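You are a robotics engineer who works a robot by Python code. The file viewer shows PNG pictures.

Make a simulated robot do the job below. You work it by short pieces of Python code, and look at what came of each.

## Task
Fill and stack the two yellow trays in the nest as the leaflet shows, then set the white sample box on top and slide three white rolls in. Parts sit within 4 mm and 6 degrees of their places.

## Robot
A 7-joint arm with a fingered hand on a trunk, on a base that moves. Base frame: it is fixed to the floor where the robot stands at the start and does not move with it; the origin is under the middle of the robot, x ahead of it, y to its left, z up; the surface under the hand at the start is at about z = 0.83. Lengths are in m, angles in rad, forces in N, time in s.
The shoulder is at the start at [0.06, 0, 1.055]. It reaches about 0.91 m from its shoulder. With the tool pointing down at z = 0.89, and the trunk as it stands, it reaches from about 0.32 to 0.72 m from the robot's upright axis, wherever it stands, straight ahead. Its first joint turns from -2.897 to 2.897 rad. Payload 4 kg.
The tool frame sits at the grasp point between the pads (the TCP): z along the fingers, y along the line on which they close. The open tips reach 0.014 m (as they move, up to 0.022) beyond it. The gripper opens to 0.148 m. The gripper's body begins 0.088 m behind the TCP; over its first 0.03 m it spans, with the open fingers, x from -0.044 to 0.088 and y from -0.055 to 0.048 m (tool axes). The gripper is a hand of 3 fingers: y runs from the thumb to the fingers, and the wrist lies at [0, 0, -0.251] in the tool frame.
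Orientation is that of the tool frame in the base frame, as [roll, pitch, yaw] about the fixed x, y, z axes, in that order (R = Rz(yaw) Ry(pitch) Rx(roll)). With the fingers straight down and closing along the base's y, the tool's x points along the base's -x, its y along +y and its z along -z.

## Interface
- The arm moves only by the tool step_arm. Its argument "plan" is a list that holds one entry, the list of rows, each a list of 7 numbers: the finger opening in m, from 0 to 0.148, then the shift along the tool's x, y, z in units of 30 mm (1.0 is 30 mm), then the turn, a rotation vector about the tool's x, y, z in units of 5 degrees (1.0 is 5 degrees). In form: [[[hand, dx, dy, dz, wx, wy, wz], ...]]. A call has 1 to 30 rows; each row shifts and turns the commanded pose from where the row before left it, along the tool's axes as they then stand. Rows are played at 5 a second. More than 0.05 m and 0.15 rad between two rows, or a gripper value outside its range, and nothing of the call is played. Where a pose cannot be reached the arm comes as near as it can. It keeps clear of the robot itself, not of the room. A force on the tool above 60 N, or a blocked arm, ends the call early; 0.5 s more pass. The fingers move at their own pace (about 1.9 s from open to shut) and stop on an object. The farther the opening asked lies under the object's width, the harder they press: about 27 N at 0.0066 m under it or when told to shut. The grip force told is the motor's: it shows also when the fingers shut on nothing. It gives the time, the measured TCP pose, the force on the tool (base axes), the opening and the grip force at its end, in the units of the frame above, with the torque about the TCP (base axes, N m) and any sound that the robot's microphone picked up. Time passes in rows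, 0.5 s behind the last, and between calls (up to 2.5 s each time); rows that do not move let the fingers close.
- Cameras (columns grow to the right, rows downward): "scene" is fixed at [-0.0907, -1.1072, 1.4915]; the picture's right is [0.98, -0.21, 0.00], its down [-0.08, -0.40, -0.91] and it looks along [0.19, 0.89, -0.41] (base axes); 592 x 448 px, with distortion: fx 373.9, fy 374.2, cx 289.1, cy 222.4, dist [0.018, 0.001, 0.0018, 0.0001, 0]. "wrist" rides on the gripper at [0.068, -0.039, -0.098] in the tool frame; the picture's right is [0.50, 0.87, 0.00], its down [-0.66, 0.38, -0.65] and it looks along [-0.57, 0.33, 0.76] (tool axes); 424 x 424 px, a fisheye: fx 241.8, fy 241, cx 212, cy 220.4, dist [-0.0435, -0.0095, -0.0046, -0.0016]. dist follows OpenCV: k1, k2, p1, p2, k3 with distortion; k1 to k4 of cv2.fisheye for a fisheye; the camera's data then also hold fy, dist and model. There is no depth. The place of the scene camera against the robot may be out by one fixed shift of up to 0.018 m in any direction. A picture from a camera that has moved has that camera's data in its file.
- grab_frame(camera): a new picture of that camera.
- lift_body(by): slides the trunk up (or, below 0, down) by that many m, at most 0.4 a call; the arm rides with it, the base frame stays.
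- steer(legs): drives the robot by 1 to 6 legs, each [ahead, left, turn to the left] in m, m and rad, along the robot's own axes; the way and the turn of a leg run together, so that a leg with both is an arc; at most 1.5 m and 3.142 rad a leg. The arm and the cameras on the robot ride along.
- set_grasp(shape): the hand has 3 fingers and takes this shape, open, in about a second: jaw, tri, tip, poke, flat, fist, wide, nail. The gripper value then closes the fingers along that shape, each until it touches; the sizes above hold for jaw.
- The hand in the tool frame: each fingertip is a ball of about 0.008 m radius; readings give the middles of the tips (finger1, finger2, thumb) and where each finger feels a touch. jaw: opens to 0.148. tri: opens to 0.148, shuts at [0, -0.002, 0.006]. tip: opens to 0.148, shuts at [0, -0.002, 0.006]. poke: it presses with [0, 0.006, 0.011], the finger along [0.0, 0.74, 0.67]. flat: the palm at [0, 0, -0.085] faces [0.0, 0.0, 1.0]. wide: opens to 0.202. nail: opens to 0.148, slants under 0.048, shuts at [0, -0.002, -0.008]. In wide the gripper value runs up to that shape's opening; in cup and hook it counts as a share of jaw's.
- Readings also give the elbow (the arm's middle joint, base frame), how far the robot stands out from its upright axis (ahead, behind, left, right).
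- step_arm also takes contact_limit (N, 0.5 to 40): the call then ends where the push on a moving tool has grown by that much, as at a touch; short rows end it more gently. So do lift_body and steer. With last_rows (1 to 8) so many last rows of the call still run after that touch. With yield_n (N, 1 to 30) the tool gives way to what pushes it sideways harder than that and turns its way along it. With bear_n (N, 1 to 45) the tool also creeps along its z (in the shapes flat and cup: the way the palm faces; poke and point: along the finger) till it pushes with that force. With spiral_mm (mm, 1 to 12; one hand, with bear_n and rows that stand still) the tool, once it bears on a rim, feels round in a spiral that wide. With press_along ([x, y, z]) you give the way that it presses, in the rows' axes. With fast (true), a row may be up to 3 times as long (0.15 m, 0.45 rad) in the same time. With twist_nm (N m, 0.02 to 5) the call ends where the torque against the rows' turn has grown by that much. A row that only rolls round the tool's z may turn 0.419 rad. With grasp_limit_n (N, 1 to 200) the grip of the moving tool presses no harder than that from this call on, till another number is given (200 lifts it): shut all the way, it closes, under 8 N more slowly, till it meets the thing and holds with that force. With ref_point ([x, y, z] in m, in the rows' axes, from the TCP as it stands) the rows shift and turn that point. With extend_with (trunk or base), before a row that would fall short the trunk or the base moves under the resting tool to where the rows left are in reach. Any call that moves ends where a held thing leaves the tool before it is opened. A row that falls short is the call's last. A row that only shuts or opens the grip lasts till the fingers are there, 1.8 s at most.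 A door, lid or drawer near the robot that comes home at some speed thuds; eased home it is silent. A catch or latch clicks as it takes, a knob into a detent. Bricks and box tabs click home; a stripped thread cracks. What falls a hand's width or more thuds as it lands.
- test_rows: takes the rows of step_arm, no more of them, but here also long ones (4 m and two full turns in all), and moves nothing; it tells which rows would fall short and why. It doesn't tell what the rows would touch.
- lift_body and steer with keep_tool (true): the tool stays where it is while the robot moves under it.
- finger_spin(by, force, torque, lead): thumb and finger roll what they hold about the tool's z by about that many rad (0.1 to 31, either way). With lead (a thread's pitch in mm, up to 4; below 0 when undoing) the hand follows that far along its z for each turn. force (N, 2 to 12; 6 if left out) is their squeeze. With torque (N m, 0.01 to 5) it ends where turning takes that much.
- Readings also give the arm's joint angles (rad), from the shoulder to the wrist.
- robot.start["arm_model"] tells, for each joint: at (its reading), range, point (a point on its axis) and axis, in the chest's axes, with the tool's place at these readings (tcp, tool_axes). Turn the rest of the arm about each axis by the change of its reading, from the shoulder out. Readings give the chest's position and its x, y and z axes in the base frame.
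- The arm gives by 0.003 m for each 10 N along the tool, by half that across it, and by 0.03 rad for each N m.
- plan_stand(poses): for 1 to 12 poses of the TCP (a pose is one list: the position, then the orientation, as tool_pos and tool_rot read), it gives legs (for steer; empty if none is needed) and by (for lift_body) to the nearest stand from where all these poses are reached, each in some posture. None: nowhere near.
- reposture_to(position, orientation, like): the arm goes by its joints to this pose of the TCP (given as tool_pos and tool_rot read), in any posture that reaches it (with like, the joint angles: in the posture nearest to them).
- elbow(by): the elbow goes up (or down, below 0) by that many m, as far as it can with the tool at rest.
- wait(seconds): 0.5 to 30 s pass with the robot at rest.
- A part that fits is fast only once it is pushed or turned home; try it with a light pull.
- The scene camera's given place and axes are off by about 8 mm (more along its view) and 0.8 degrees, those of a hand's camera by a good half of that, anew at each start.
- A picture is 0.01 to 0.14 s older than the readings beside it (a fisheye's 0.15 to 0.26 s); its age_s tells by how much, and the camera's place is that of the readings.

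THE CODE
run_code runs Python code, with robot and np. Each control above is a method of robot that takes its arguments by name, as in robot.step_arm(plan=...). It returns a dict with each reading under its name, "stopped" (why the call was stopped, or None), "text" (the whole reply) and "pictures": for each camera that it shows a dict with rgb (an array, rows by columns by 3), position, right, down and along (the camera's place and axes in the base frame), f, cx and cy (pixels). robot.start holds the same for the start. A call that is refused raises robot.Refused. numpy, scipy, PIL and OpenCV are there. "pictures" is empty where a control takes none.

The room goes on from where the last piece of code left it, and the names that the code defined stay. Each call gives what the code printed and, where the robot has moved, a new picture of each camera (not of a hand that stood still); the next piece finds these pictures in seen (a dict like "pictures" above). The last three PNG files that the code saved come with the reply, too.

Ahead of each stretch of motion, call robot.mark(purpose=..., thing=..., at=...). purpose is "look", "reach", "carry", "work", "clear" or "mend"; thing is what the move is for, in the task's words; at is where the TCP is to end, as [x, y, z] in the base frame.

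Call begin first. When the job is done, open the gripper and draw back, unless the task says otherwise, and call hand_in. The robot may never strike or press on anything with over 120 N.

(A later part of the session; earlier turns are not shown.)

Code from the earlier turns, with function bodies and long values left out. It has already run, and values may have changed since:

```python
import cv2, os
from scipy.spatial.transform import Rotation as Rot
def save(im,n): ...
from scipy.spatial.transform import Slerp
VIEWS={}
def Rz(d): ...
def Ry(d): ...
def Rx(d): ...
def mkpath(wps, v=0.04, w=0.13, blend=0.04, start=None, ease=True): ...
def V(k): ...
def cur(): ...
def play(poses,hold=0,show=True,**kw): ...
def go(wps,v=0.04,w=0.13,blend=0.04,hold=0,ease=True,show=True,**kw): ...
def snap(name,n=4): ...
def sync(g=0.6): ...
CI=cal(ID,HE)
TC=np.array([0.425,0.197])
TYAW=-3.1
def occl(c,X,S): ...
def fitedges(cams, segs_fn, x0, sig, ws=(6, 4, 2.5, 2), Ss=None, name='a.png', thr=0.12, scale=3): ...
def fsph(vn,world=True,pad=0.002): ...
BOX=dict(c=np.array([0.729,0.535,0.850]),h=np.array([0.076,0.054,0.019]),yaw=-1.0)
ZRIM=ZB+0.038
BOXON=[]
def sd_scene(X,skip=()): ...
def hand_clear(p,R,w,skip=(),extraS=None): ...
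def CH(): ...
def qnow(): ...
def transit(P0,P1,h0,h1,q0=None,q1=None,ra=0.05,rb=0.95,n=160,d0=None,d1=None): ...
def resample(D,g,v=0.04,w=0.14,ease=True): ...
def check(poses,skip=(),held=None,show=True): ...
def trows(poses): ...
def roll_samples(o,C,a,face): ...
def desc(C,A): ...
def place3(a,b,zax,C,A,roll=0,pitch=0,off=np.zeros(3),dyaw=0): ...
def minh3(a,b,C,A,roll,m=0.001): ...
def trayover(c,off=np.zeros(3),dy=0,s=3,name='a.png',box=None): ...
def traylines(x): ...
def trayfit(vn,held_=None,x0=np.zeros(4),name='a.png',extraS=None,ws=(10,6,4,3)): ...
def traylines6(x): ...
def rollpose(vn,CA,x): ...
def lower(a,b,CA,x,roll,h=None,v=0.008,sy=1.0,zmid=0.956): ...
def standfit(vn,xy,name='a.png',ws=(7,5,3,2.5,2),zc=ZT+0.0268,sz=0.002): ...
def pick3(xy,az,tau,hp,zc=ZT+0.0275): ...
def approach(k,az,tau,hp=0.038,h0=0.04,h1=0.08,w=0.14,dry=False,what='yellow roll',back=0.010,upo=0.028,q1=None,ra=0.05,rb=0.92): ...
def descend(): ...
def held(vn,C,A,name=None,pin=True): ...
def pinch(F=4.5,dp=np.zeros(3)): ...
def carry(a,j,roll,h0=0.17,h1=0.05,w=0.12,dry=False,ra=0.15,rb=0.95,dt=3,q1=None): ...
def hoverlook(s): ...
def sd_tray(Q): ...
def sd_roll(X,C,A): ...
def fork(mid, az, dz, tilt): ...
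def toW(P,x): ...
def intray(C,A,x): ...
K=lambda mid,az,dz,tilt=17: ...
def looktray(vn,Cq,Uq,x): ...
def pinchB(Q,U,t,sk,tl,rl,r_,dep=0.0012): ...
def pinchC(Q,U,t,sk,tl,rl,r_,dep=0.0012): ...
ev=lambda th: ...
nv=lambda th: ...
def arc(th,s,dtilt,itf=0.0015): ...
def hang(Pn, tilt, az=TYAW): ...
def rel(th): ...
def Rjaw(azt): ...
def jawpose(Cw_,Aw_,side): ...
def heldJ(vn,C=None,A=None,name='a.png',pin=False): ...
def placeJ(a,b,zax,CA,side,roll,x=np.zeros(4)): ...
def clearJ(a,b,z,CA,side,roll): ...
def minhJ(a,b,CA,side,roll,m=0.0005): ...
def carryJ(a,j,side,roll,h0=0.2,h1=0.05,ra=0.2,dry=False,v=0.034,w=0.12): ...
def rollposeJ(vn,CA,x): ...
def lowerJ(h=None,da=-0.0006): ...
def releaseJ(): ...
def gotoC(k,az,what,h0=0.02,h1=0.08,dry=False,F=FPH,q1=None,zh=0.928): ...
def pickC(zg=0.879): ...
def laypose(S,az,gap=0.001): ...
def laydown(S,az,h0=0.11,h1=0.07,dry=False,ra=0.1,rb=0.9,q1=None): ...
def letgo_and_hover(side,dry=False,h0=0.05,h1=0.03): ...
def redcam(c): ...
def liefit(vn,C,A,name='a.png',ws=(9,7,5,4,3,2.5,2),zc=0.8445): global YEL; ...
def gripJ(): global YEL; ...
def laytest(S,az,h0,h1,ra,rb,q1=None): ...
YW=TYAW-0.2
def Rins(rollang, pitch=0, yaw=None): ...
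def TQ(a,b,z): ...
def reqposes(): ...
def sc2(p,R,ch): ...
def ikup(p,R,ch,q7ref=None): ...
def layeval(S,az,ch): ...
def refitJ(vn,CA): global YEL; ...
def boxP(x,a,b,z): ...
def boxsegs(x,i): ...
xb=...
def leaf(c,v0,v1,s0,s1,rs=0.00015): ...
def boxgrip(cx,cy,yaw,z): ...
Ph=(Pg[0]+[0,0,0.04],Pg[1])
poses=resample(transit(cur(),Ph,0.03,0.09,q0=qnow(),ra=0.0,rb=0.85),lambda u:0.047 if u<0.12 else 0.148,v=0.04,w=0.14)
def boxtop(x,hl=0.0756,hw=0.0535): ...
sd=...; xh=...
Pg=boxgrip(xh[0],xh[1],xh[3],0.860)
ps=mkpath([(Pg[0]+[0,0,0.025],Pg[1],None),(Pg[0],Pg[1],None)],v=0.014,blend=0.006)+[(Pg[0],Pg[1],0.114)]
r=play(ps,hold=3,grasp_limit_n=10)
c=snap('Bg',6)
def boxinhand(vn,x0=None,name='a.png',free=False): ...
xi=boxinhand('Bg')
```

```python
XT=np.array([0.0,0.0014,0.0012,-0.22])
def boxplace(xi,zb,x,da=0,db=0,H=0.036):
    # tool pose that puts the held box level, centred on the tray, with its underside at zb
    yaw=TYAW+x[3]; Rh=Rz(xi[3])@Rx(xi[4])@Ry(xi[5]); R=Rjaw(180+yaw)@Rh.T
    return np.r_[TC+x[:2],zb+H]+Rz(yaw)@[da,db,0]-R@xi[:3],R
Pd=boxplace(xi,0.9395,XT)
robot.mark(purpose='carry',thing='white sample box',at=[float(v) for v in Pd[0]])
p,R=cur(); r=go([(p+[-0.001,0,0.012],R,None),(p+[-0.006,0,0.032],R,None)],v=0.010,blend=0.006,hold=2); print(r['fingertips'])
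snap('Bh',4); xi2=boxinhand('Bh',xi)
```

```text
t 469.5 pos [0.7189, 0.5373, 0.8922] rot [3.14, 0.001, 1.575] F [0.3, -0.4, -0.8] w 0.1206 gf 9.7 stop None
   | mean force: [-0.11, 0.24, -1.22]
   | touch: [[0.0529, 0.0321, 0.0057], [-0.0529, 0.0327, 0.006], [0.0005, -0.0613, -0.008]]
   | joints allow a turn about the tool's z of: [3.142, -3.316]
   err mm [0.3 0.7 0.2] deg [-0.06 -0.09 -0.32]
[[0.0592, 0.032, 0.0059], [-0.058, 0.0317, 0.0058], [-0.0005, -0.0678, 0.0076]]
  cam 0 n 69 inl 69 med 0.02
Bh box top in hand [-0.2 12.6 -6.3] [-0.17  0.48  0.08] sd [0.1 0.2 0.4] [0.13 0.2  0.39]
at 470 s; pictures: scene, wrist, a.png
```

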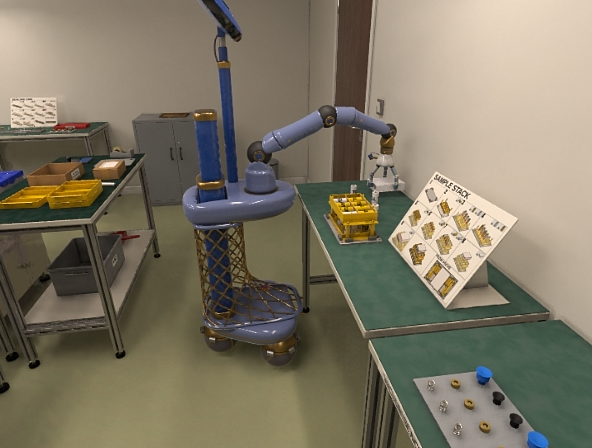

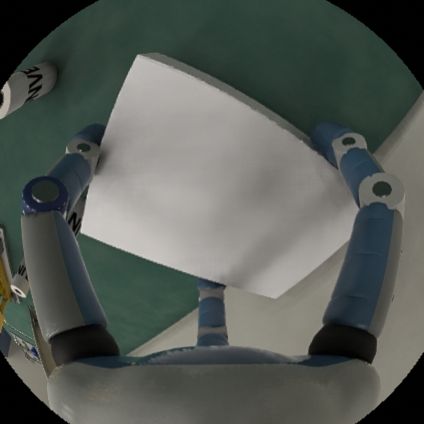

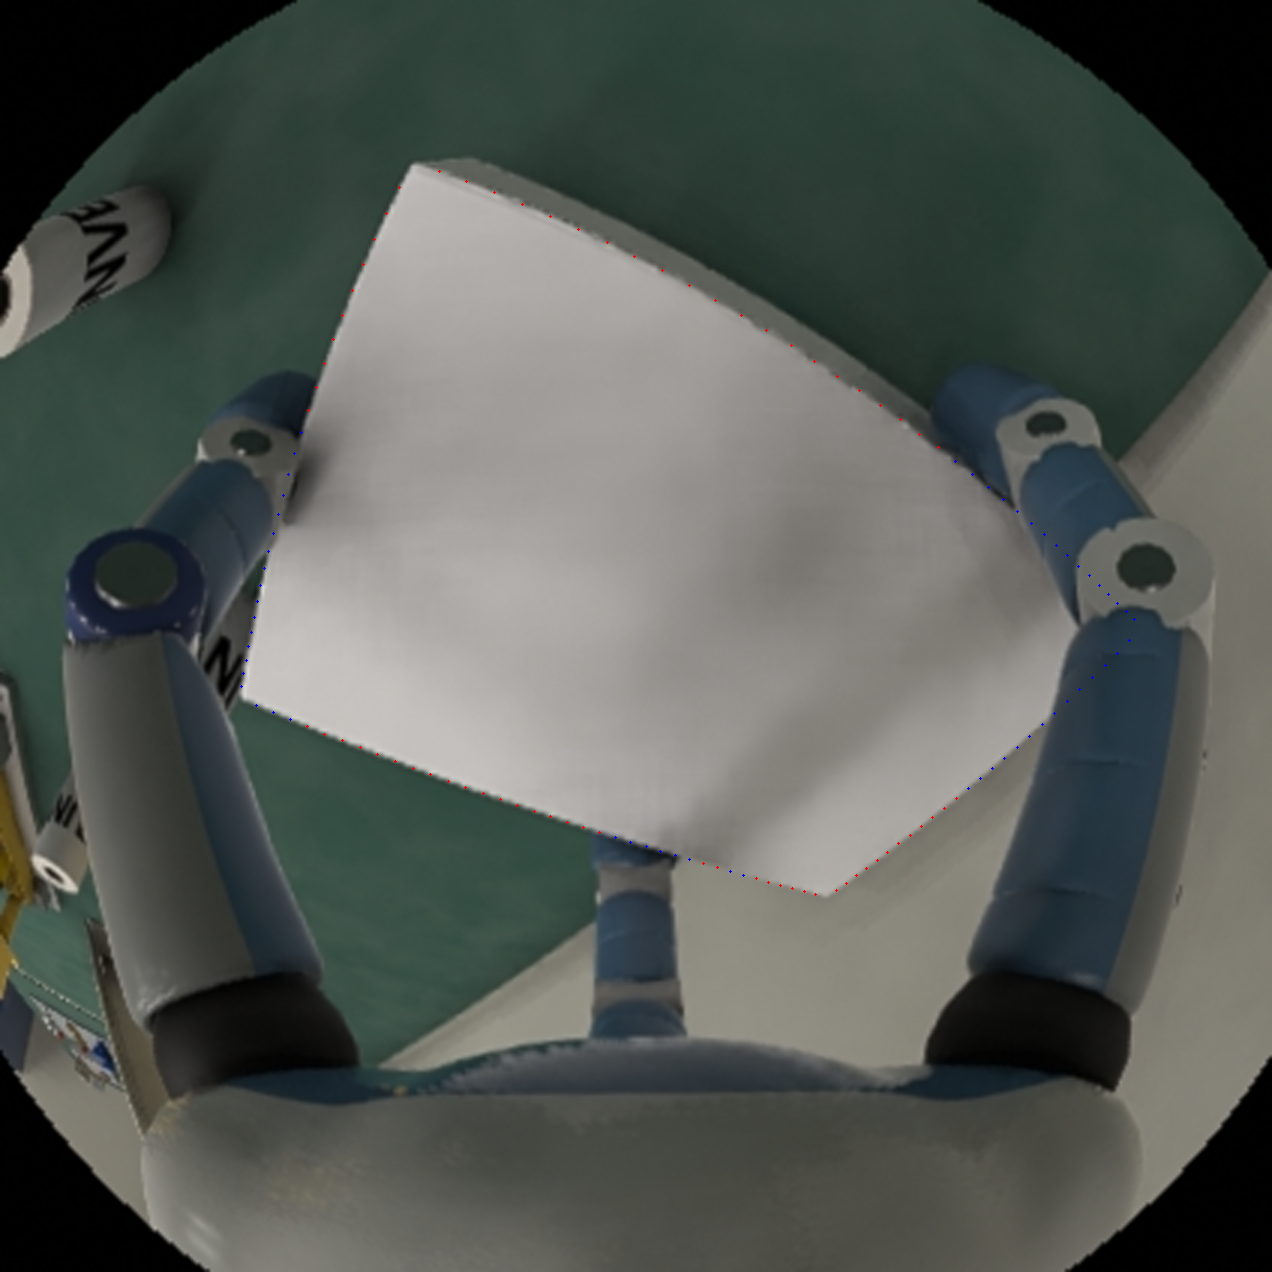

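```python
xi=0.5*(xi+xi2); xi[4]-=0.4; xi[5]-=0.1
BOXW=BOX; BOX=None
gb=np.array([[b*0.0535,a*0.0756,z] for a in np.linspace(-1,1,21) for b in np.linspace(-1,1,15) for z in(0.036,)]+[[b*0.0535,a*0.0756,z] for a in(-1,1) for b in np.linspace(-1,1,9) for z in(0,0.018)])+xi[:3]
Ph=boxplace(xi,0.962,XT)
def boxclear(poses):
    o=[]
    for p,R,g in poses:
        D={k:d.min() for k,d in sd_scene(p+gb@R.T).items()}; k=min(D,key=D.get); o.append('%s:%d'%(k[:3],D[k]*1000))
    print(' box',' '.join(o))
poses=resample(transit(cur(),Ph,0.13,0.05,q0=qnow(),ra=0.1,rb=0.9),0.114,v=0.03,w=0.1)
rows=check([(p,R,0.122) for p,R,g in poses]); boxclear(poses); trows(poses)
print([round(np.degrees(np.arccos(-R[2,2])),1) for p,R,g in poses])
```

```text
rows 19
 hand W9:57 W9:61 W9:69 Wb:80 Wb:87 Wb:97 Wb:104 Wb:100 sta:101 sta:87 sta:75 sta:68 sta:65 sta:67 sta:62 sta:56 sta:54 sta:49 sta:43
 arm 0.196 0.072 qmin [ 0.02  0.36  0.    0.99 -0.03  1.05 -0.79] qmax [ 0.85  0.95  0.    1.7   0.    1.22 -0.03] none 0
 box wal:17 wal:26 Wb:37 Wb:50 Wb:61 Wb:70 Wb:77 sta:80 sta:59 sta:47 sta:47 sta:42 sta:42 sta:42 sta:40 sta:37 sta:32 sta:23 sta:16
test: every row is in reach
fingertips at the last pose, as now bent (base frame): [[0.448, 0.257, 0.984], [0.441, 0.14, 0.984], [0.344, 0.204, 0.982]]
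code217:12: RuntimeWarning: invalid value encountered in arccos
  print([round(np.degrees(np.arccos(-R[2,2])),1) for p,R,g in poses])
[np.float64(nan), np.float64(0.1), np.float64(0.4), np.float64(0.7), np.float64(1.0), np.float64(1.2), np.float64(1.4), np.float64(1.6), np.float64(1.7), np.float64(1.8), np.float64(1.8), np.float64(1.7), np.float64(1.6), np.float64(1.4), np.float64(1.1), np.float64(0.7), np.float64(0.2), np.float64(0.0), np.float64(0.0)]
at 470 s; pictures: scene, wrist
```

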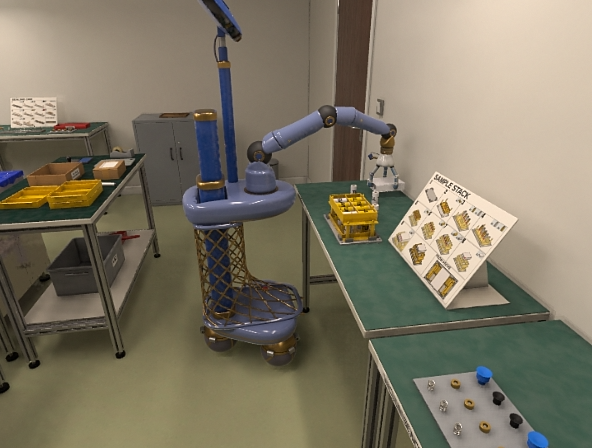

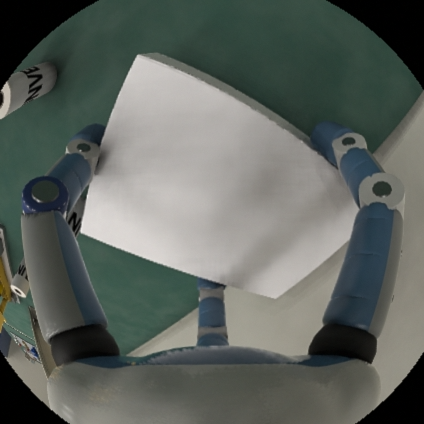

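```python
sl=Slerp([0,1],Rot.from_matrix(np.array([cur()[1],Ph[1]])))
poses=[(p,sl(min(1,(i+1)/(len(poses)-2))).as_matrix(),g) for i,(p,R,g) in enumerate(poses)]
r=play(poses,hold=2); print(r['fingertips'],qnow())
snap('Bi',6); xi3=boxinhand('Bi',xi2,name='b.png')
if 'occl0' not in globals(): occl0=occl
OCC=[None]
def occl(c,X,S):
    o=occl0(c,X,S) if S is not None else np.zeros(len(X),bool)
    if OCC[0] is not None:
        Cb,Rb,h=OCC[0]; a=(c['position']-Cb)@Rb; b=(X-Cb)@Rb; d=b-a; d[np.abs(d)<1e-9]=1e-9
        t1=(-h-a)/d; t2=(h-a)/d; tn=np.minimum(t1,t2).max(1); tf=np.maximum(t1,t2).min(1)
        o=o|((tn<tf)&(tn<0.99)&(tf>0))
    return o
def boxworld(vn,xi):
    v=VIEWS[vn]; Rh=Rz(xi[3])@Rx(xi[4])@Ry(xi[5]); return v['tp']+v['tR']@(xi[:3]+Rh@[0,0,0.018]),v['tR']@Rh
def boxvstray(vn,xi,x0,name='a.png'):
    Cb,Rb=boxworld(vn,xi); OCC[0]=(Cb,Rb,np.array([0.0555,0.0776,0.020]))
    x=trayfit(vn,None,x0,name=name); OCC[0]=None
    q=(Cb-np.r_[TC+x[:2],0])@Rz(TYAW+x[3]); yw=np.degrees(np.arctan2(Rb[1,1],Rb[0,1]))-TYAW-x[3]
    print('box on tray: a %.1f b %.1f underside over rim %.1f yaw %.2f'%(q[0]*1000,q[1]*1000,(q[2]-0.018-ZRIM-x[2])*1000,yw)); return x
x=boxvstray('Bi',xi3,XT); print(ZRIM)
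```

```text
t 474.0 pos [0.4112, 0.1981, 0.9897] rot [3.139, -0.002, 1.515] F [0.1, -0.5, -0.6] w 0.1221 gf 9.5 stop None
   | mean force: [-0.04, -0.11, -1.06]
   | touch: [[0.0525, 0.0334, 0.0073], [-0.053, 0.032, 0.0064], [-0.0005, -0.0624, -0.0081]]
   | joints allow a turn about the tool's z of: [4.538, -2.967]
   err mm [-1.2 -1.3 -1.9] deg [ 0.11 -0.11  0.28]
[[0.0581, 0.0329, 0.0072], [-0.059, 0.0323, 0.0072], [-0.0002, -0.0673, 0.0083]] [ 1.108  0.412  0.325  1.695 -0.143  1.056 -0.684]
  cam 0 n 63 inl 63 med 0.19
Bi box top in hand [-0.5 13.4 -6.3] [-0.09  0.53  0.54] sd [0.1 0.2 0.4] [0.14 0.25 0.45]
tray [-1.3  0.7  0.6] -0.14 sd [0.3 0.1 0.5] n 49 inl 49 med 0.01
box on tray: a 0.7 b -0.6 underside over rim 21.9 yaw 0.14
0.9375
at 474 s; pictures: scene, wrist, b.png, a.png
```

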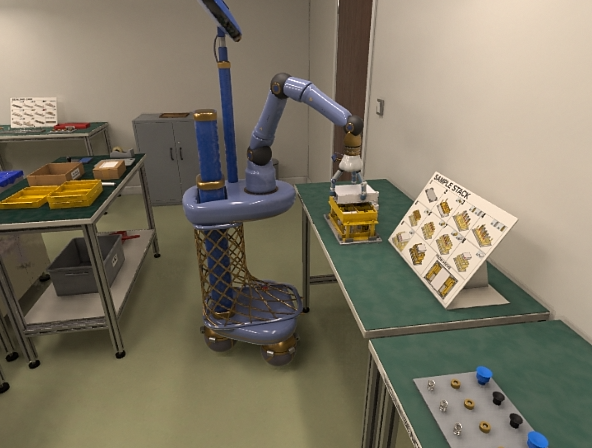

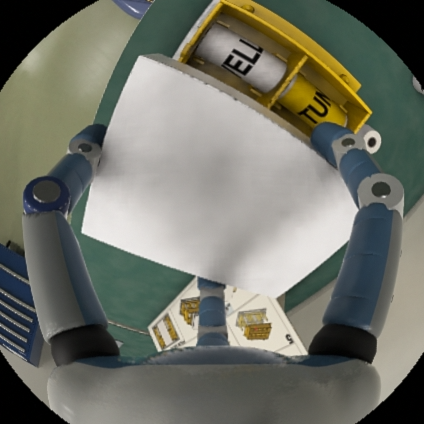

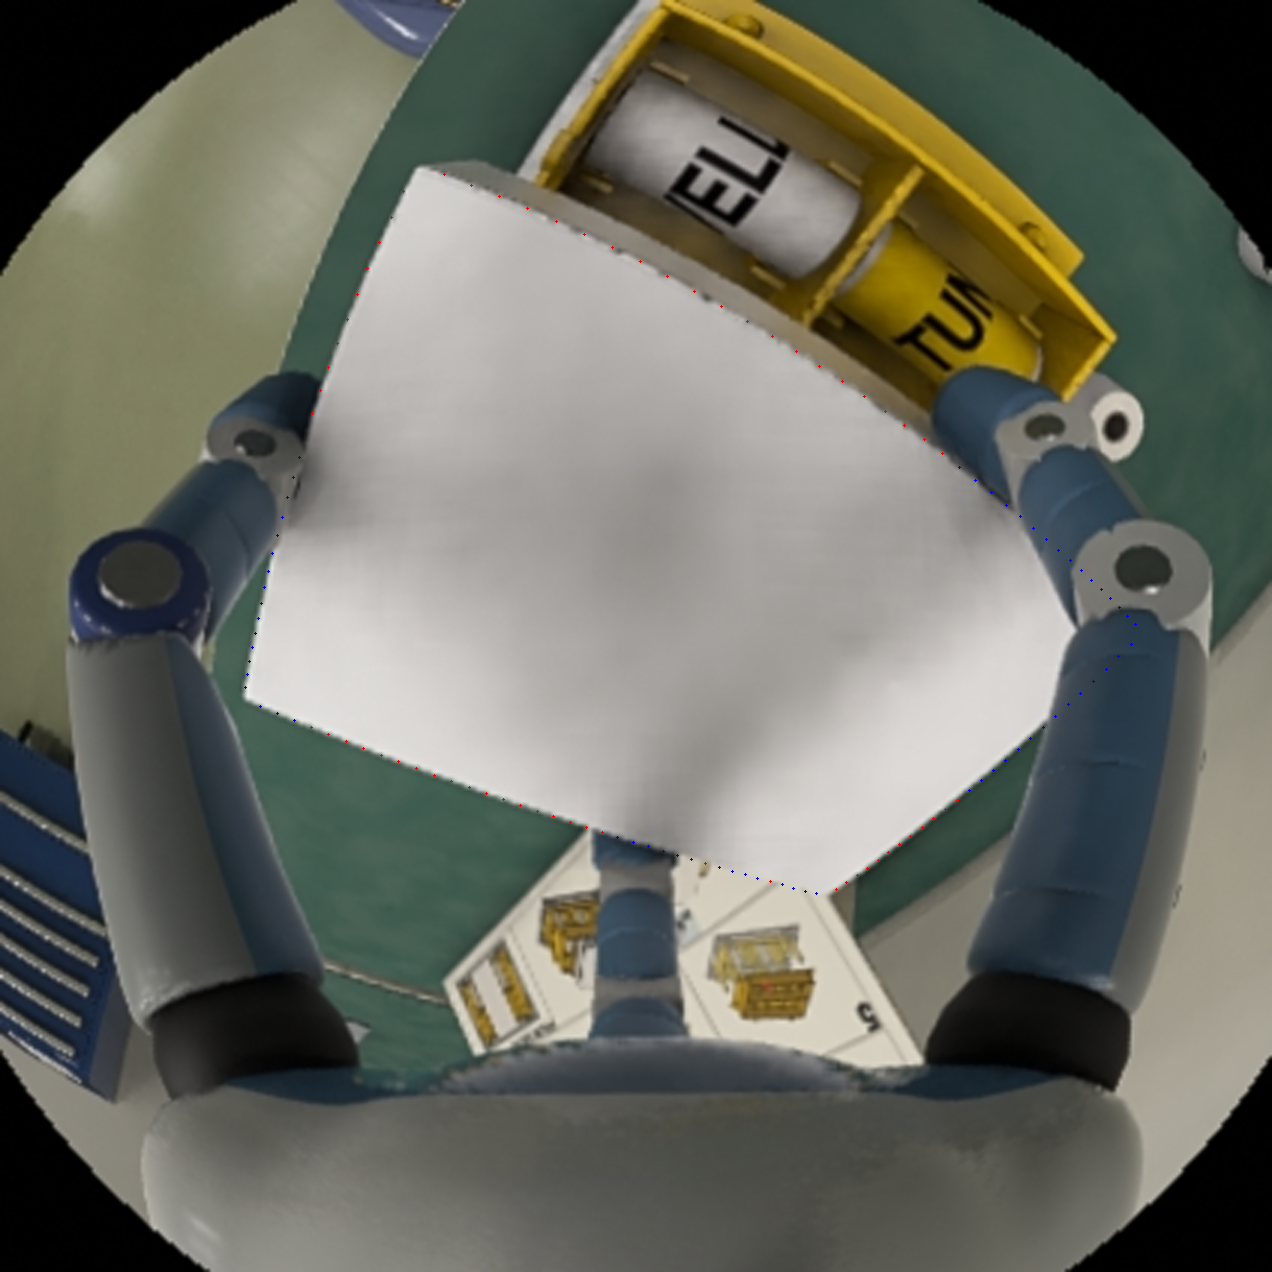

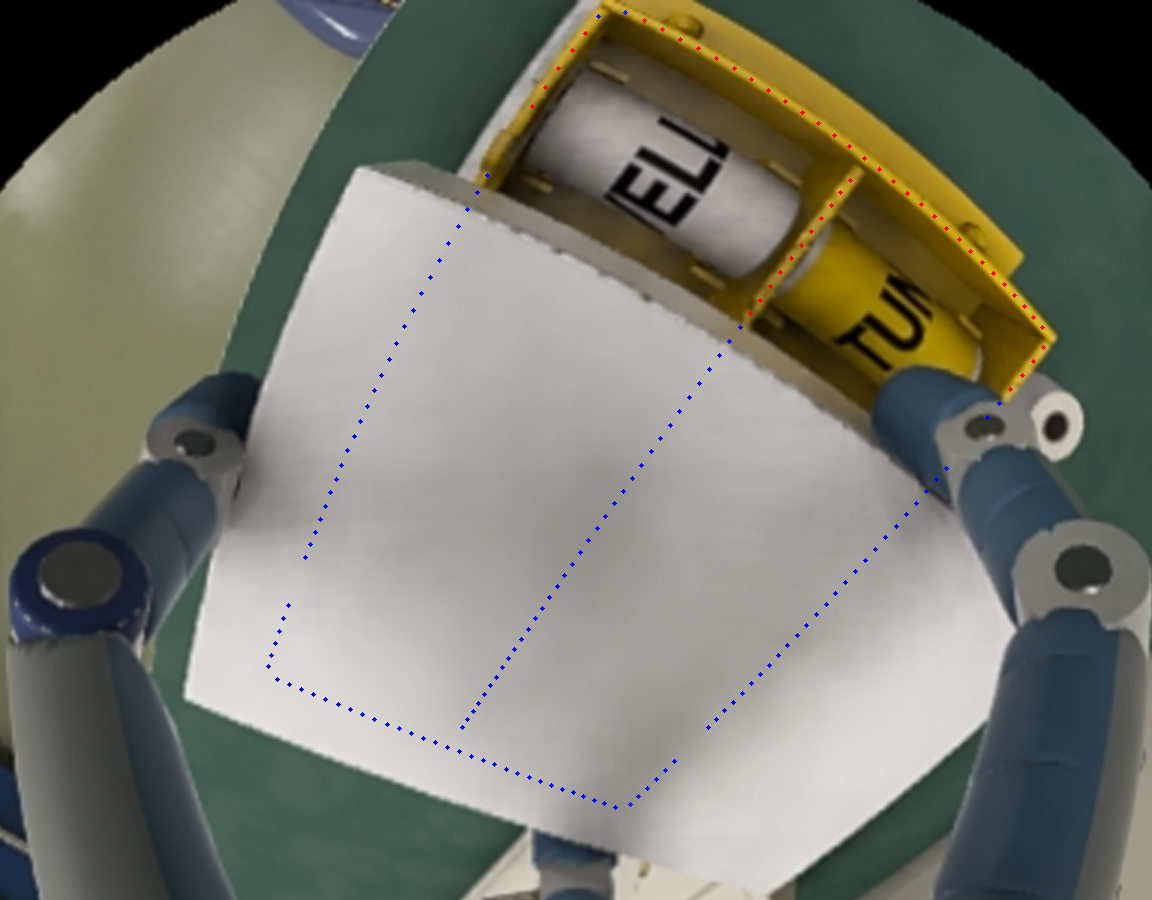

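```python
p,R=cur(); dv=Rz(YW)@[-0.0013,0.0006,0]; R=Rz(-0.1)@R
ps=[(p+dv*min(1,(i+1)/2)-[0,0,z],R,0.114) for i,z in enumerate([0.003,0.007,0.011,0.0145,0.017,0.019,0.0205,0.022,0.0232,0.0244,0.0256])]
r=play(ps,hold=2,contact_limit=2); print(r['fingertips'])
snap('Bj',6); xi4=boxinhand('Bj',xi3,name='b.png'); x=boxvstray('Bj',xi4,x)
```

```text
t 476.4 pos [0.4109, 0.1994, 0.9703] rot [3.141, -0.001, 1.506] F [-0.2, -0.5, -1.7] w 0.1215 gf 10.3 stop stopped in row 9: the force on the tool changed by as much as was asked; the commanded pose now lies on the row's line, as far along as the tool got
   | touch: [[0.0534, 0.0334, 0.0058], [-0.0532, 0.0324, 0.007], [0.0005, -0.0611, -0.0088]]
   | joints allow a turn about the tool's z of: [4.538, -2.967]
   | stopped in row 9: the force on the tool changed by as much as was asked; the commanded pose now lies on the row's line, as far along as the tool got
   err mm [-0.2 -0.6  4.3] deg [ 0.06  0.01 -0.13]
[[0.0581, 0.0337, 0.0057], [-0.0583, 0.0333, 0.0073], [-0.0002, -0.0673, 0.0083]]
  cam 0 n 66 inl 62 med 0.21
Bj box top in hand [-0.6 13.7 -6.2] [-0.24  1.36 -0.42] sd [0.1 0.2 0.4] [0.14 0.22 0.43]
tray [-0.3  1.1  1.9] -0.17 sd [0.3 0.1 0.4] n 46 inl 46 med 0.03
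box on tray: a -0.6 b -0.3 underside over rim 1.2 yaw -0.20
at 476 s; pictures: scene, wrist, b.png, a.png
```

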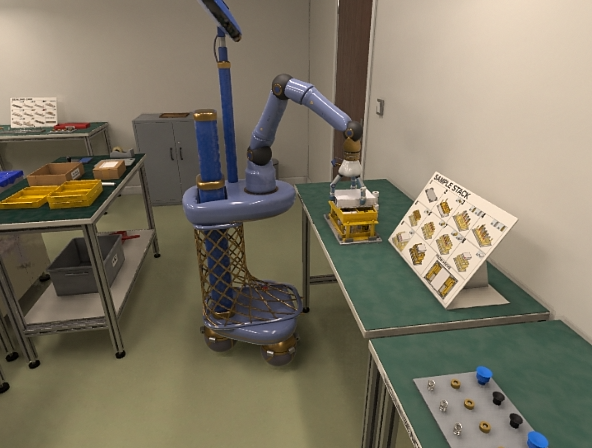

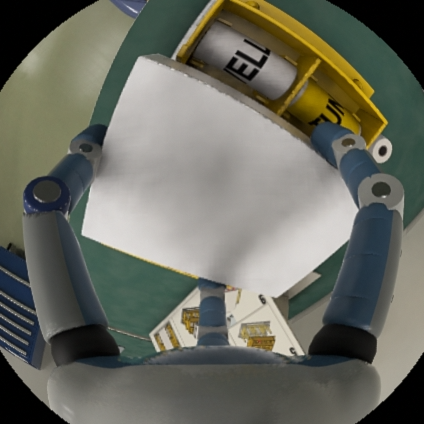

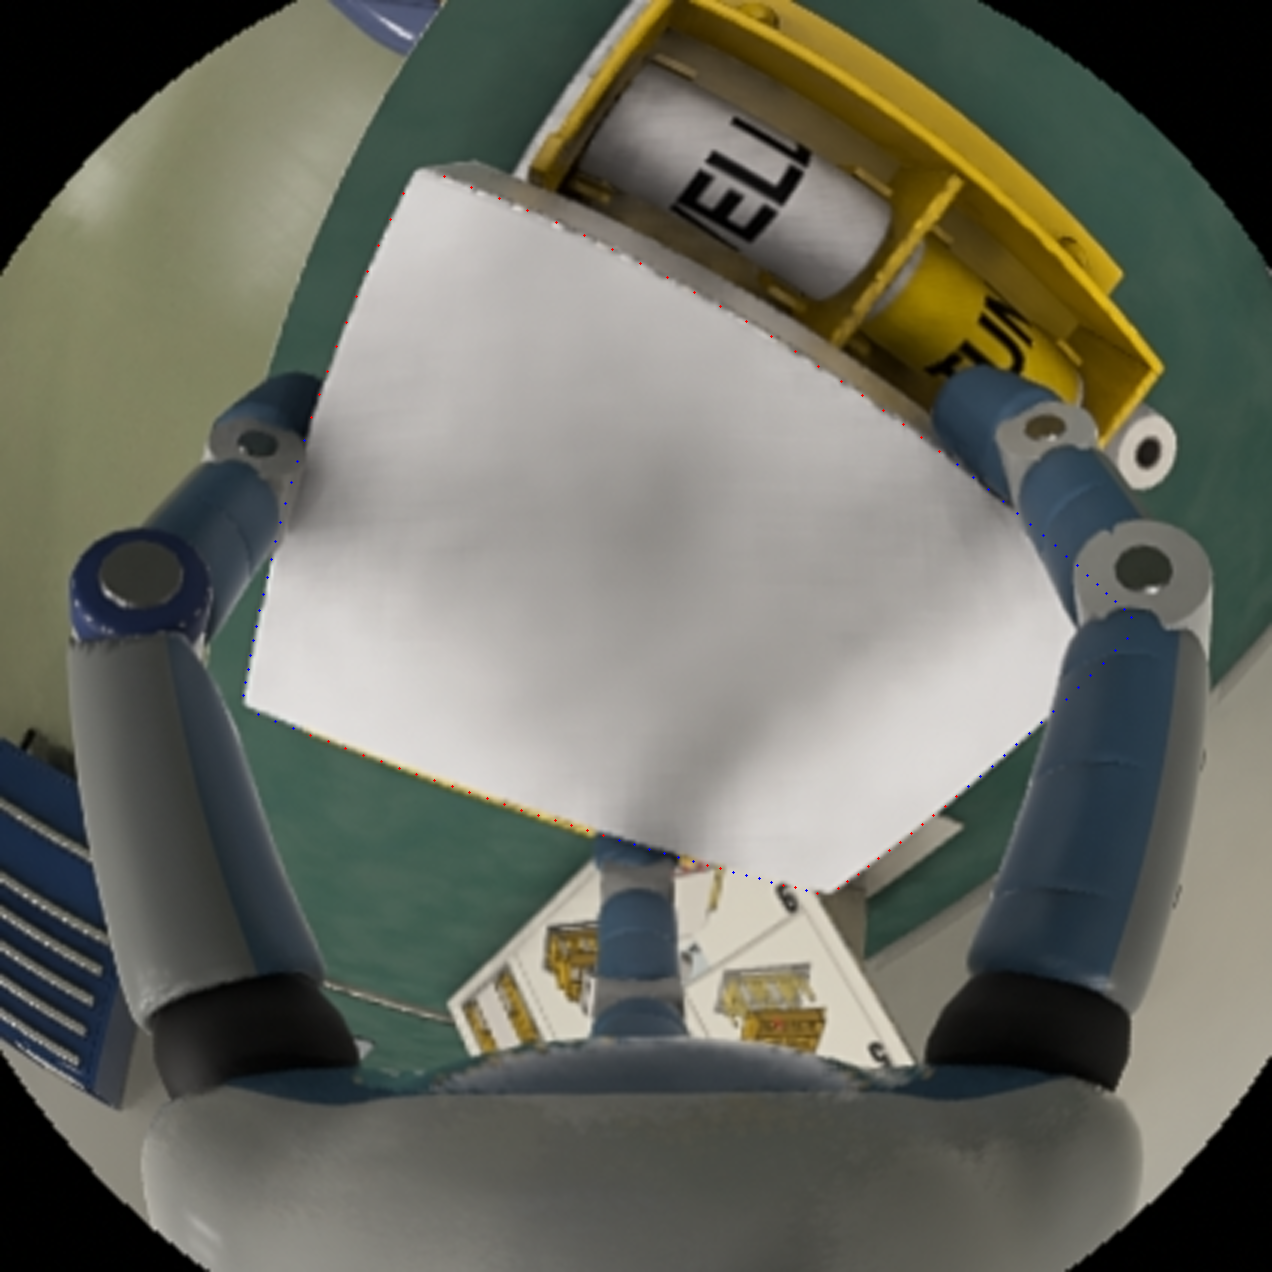

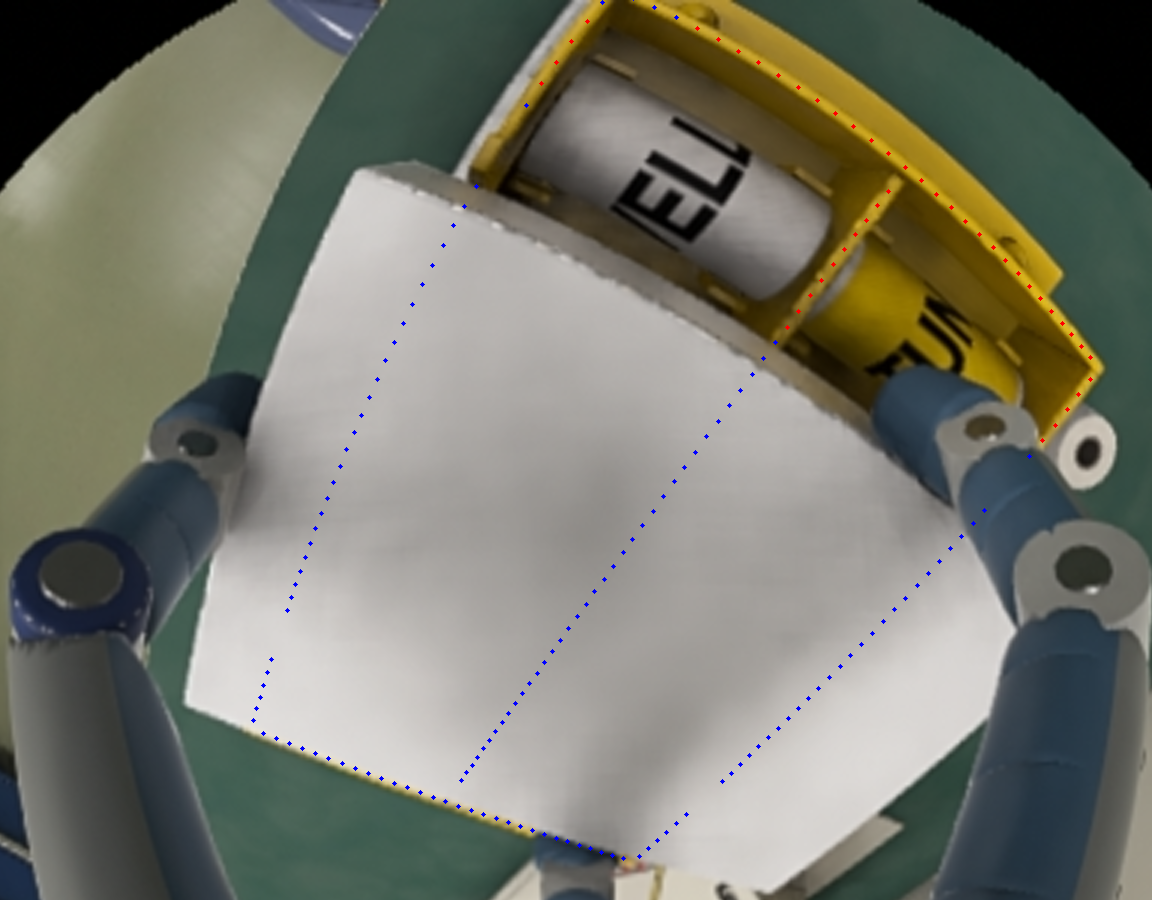

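```python
p,R=cur(); p=p-[0,0,0.0012]
r=play([(p,R,0.114)],hold=0,show=True)
robot.mark(purpose='clear',thing='white sample box',at=[float(p[0]),float(p[1]),float(p[2]+0.045)])
r=play([(p,R,0.142)],hold=0,show=False)
r=go([(p+[0,0,0.045],R,None)],v=0.018,hold=2); c=snap('Bk',6)
xw,sd=fitedges([c],lambda x,i:boxtop(x),[0.425,0.198,0.9755,YW],[0.004,0.004,0.003,2],ws=(8,6,4,2.5,2),Ss=[fsph('Bk')],name='b.png'); print(np.round(xw,4),np.round(sd,4))
OCC[0]=(np.array([xw[0],xw[1],xw[2]-0.018]),Rz(xw[3]),np.array([0.0776,0.0555,0.020])); x=trayfit('Bk',None,XT); OCC[0]=None
q=np.r_[xw[:2]-TC-x[:2],0]@Rz(TYAW+x[3]); print('box on tray a %.1f b %.1f yaw %.2f top over rim %.1f'%(q[0]*1000,q[1]*1000,xw[3]-TYAW-x[3],(xw[2]-ZRIM-x[2])*1000))
```

```text
t 476.9 pos [0.4105, 0.1997, 0.9699] rot [3.141, -0.001, 1.506] F [-0.2, 0.9, -0.3] w 0.1214 gf 9.9 stop None
   | touch: [[0.0531, 0.0325, 0.006], [-0.0528, 0.0329, 0.0064], [-0.0001, -0.062, -0.0091]]
   | joints allow a turn about the tool's z of: [4.538, -2.967]
   err mm [-0.4  0.3  0.8] deg [0. 0. 0.]
t 479.5 pos [0.4109, 0.1995, 1.0143] rot [3.139, -0.001, 1.506] F [0.6, -1.3, -0.4] w 0.1424 gf 0.1 stop None
   | mean force: [-0.03, -0.01, -0.04]
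   | joints allow a turn about the tool's z of: [4.538, -2.967]
   err mm [0.  0.1 0.2] deg [-0.01 -0.11 -0.  ]
  cam 0 n 115 inl 100 med 0.29
[ 0.4237  0.1979  0.9754 -3.4347] [0.0001 0.0001 0.0001 0.0886]
tray [-1.   0.8  3.2] -0.34 sd [0.2 0.1 0.2] n 82 inl 82 med 0.01
box on tray a -0.4 b 0.1 yaw 0.01 top over rim 34.7
at 480 s; pictures: scene, wrist, b.png, a.png
```

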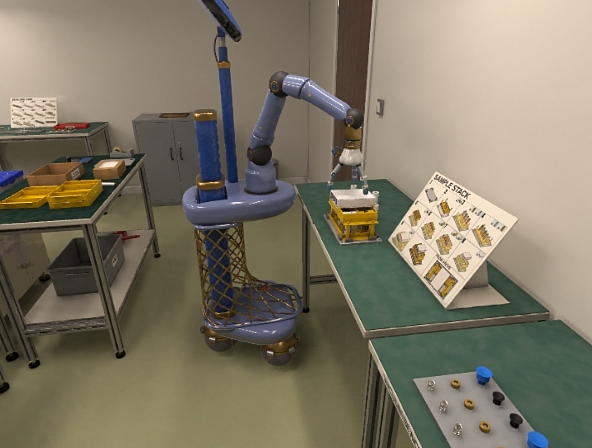

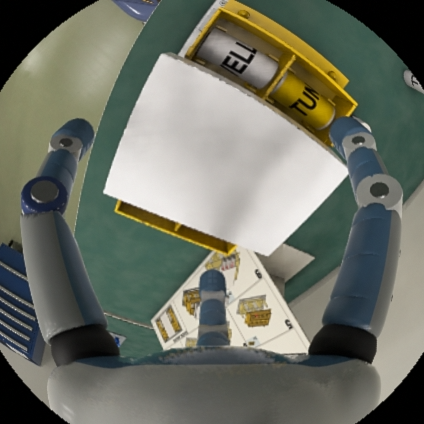

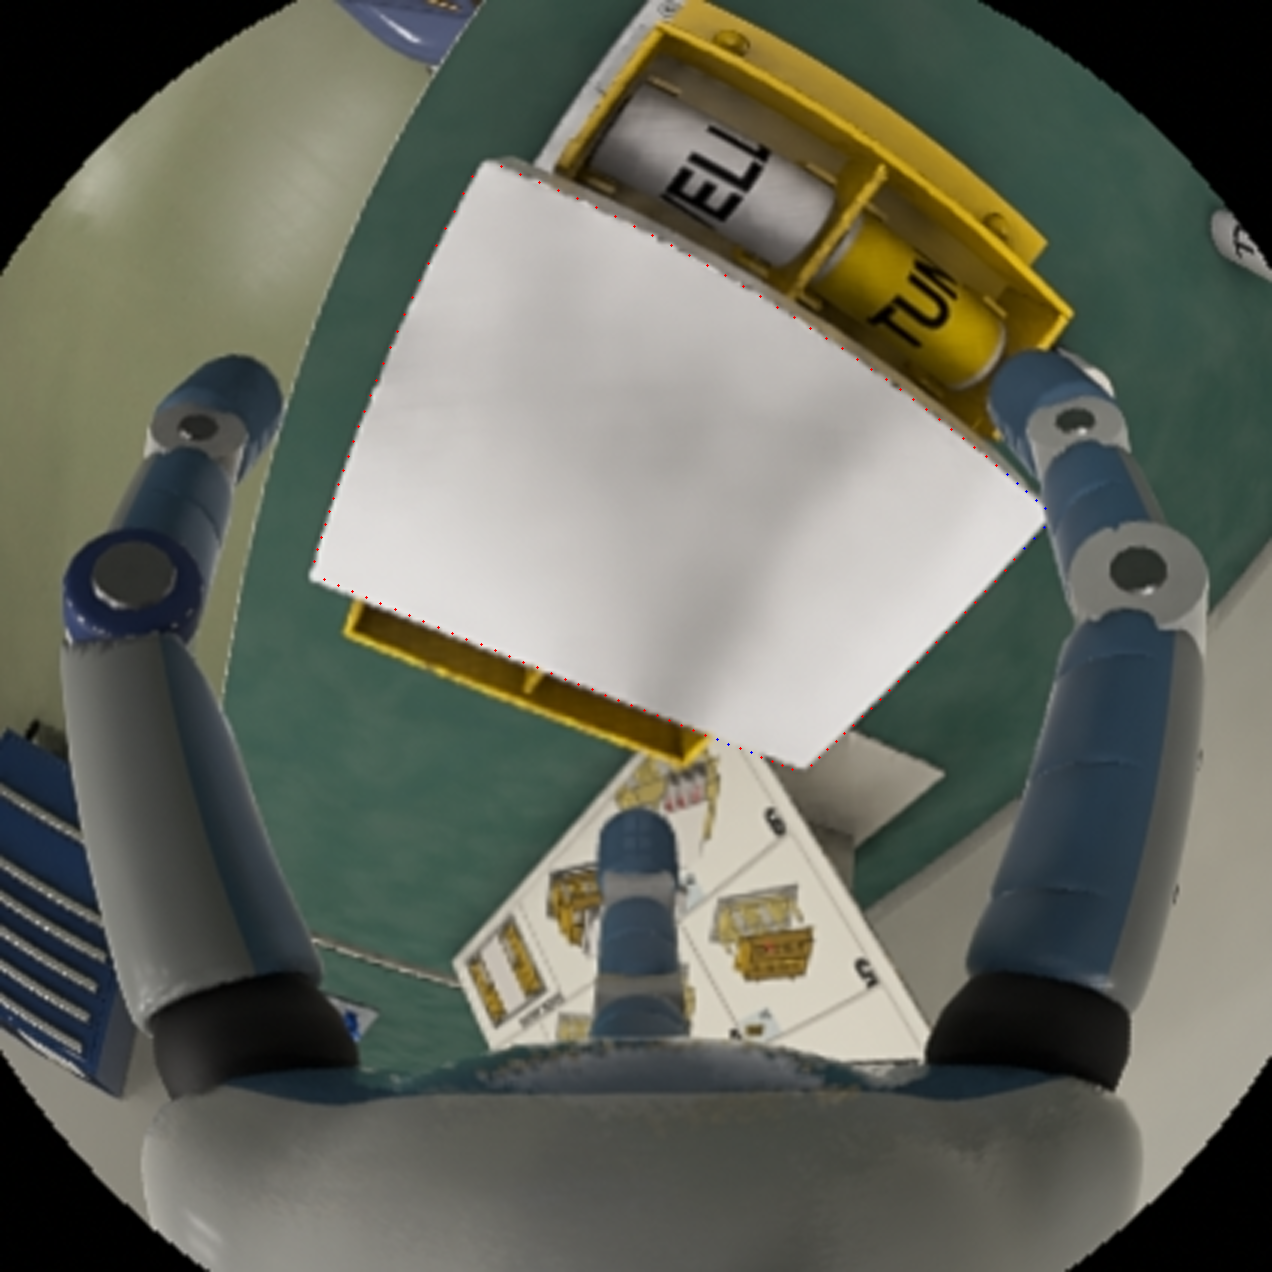

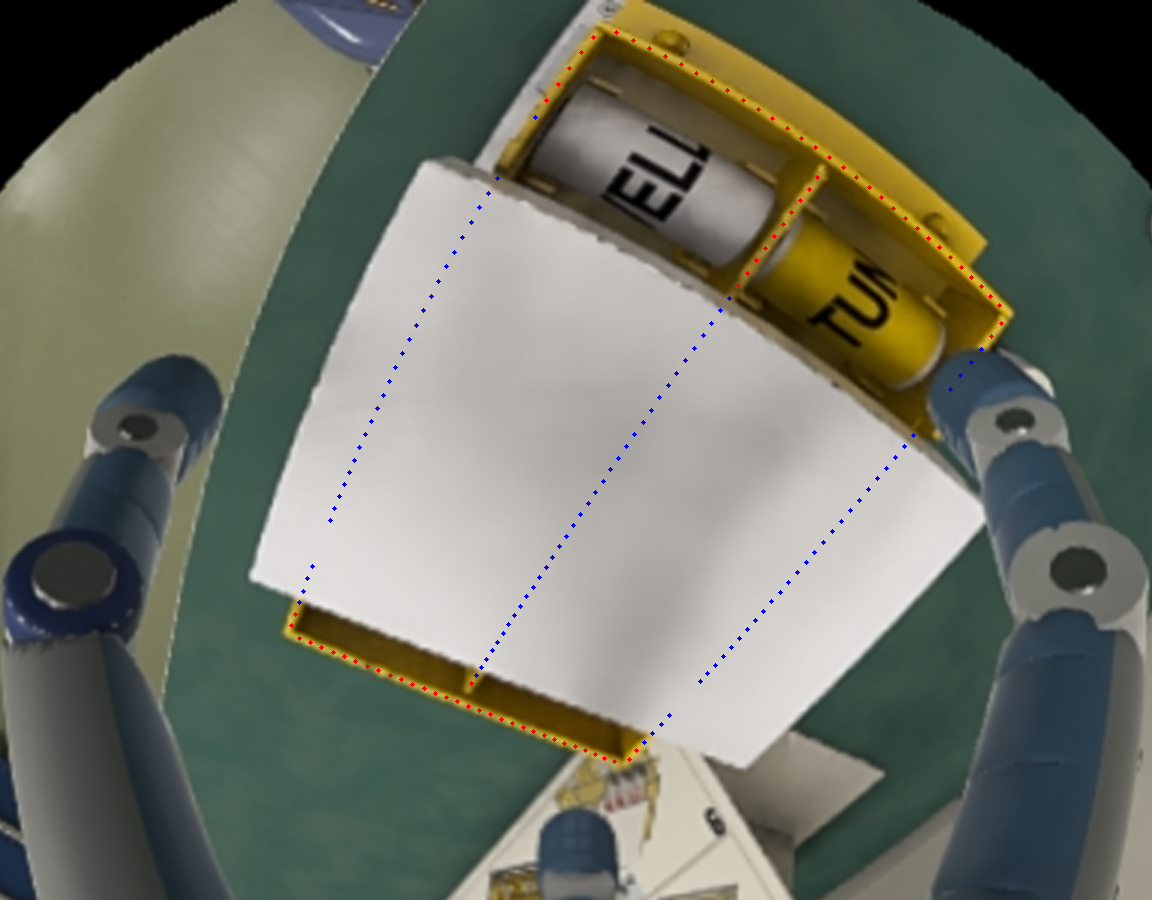

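```python
BOXON.append(((0,0,0.9575),(0.0756,0.0535,0.018))); BW=xw.copy()
def gridim(im,step=100):
    im=im.copy()
    for u in range(0,im.shape[1],step): cv2.line(im,(u,0),(u,10),(255,0,0),1); cv2.putText(im,str(u),(u+2,22),0,0.4,(255,0,0),1)
    for u in range(0,im.shape[0],step): cv2.line(im,(0,u),(10,u),(255,0,0),1); cv2.putText(im,str(u),(12,u+4),0,0.4,(255,0,0),1)
    return im
def sharp(im,s=9,a=1.0):
    f=im.astype(np.float32); return np.clip((f+a*(f-cv2.GaussianBlur(f,None,s)))*1.2,0,255).astype(np.uint8)
FA=leaf(V('L2'),-0.135,-0.24,0.008,0.092,0.00008); save(gridim(sharp(FA)),'a.png')
FB=leaf(V('L1'),-0.30,-0.37,0.0,0.035,0.00006); save(gridim(sharp(FB,14)),'b.png')
FC=leaf(V('L1'),-0.135,-0.24,0.008,0.092,0.00008); save(gridim(sharp(FC)),'c.png')
```

```text
at 480 s; pictures: a.png, b.png, c.png
```

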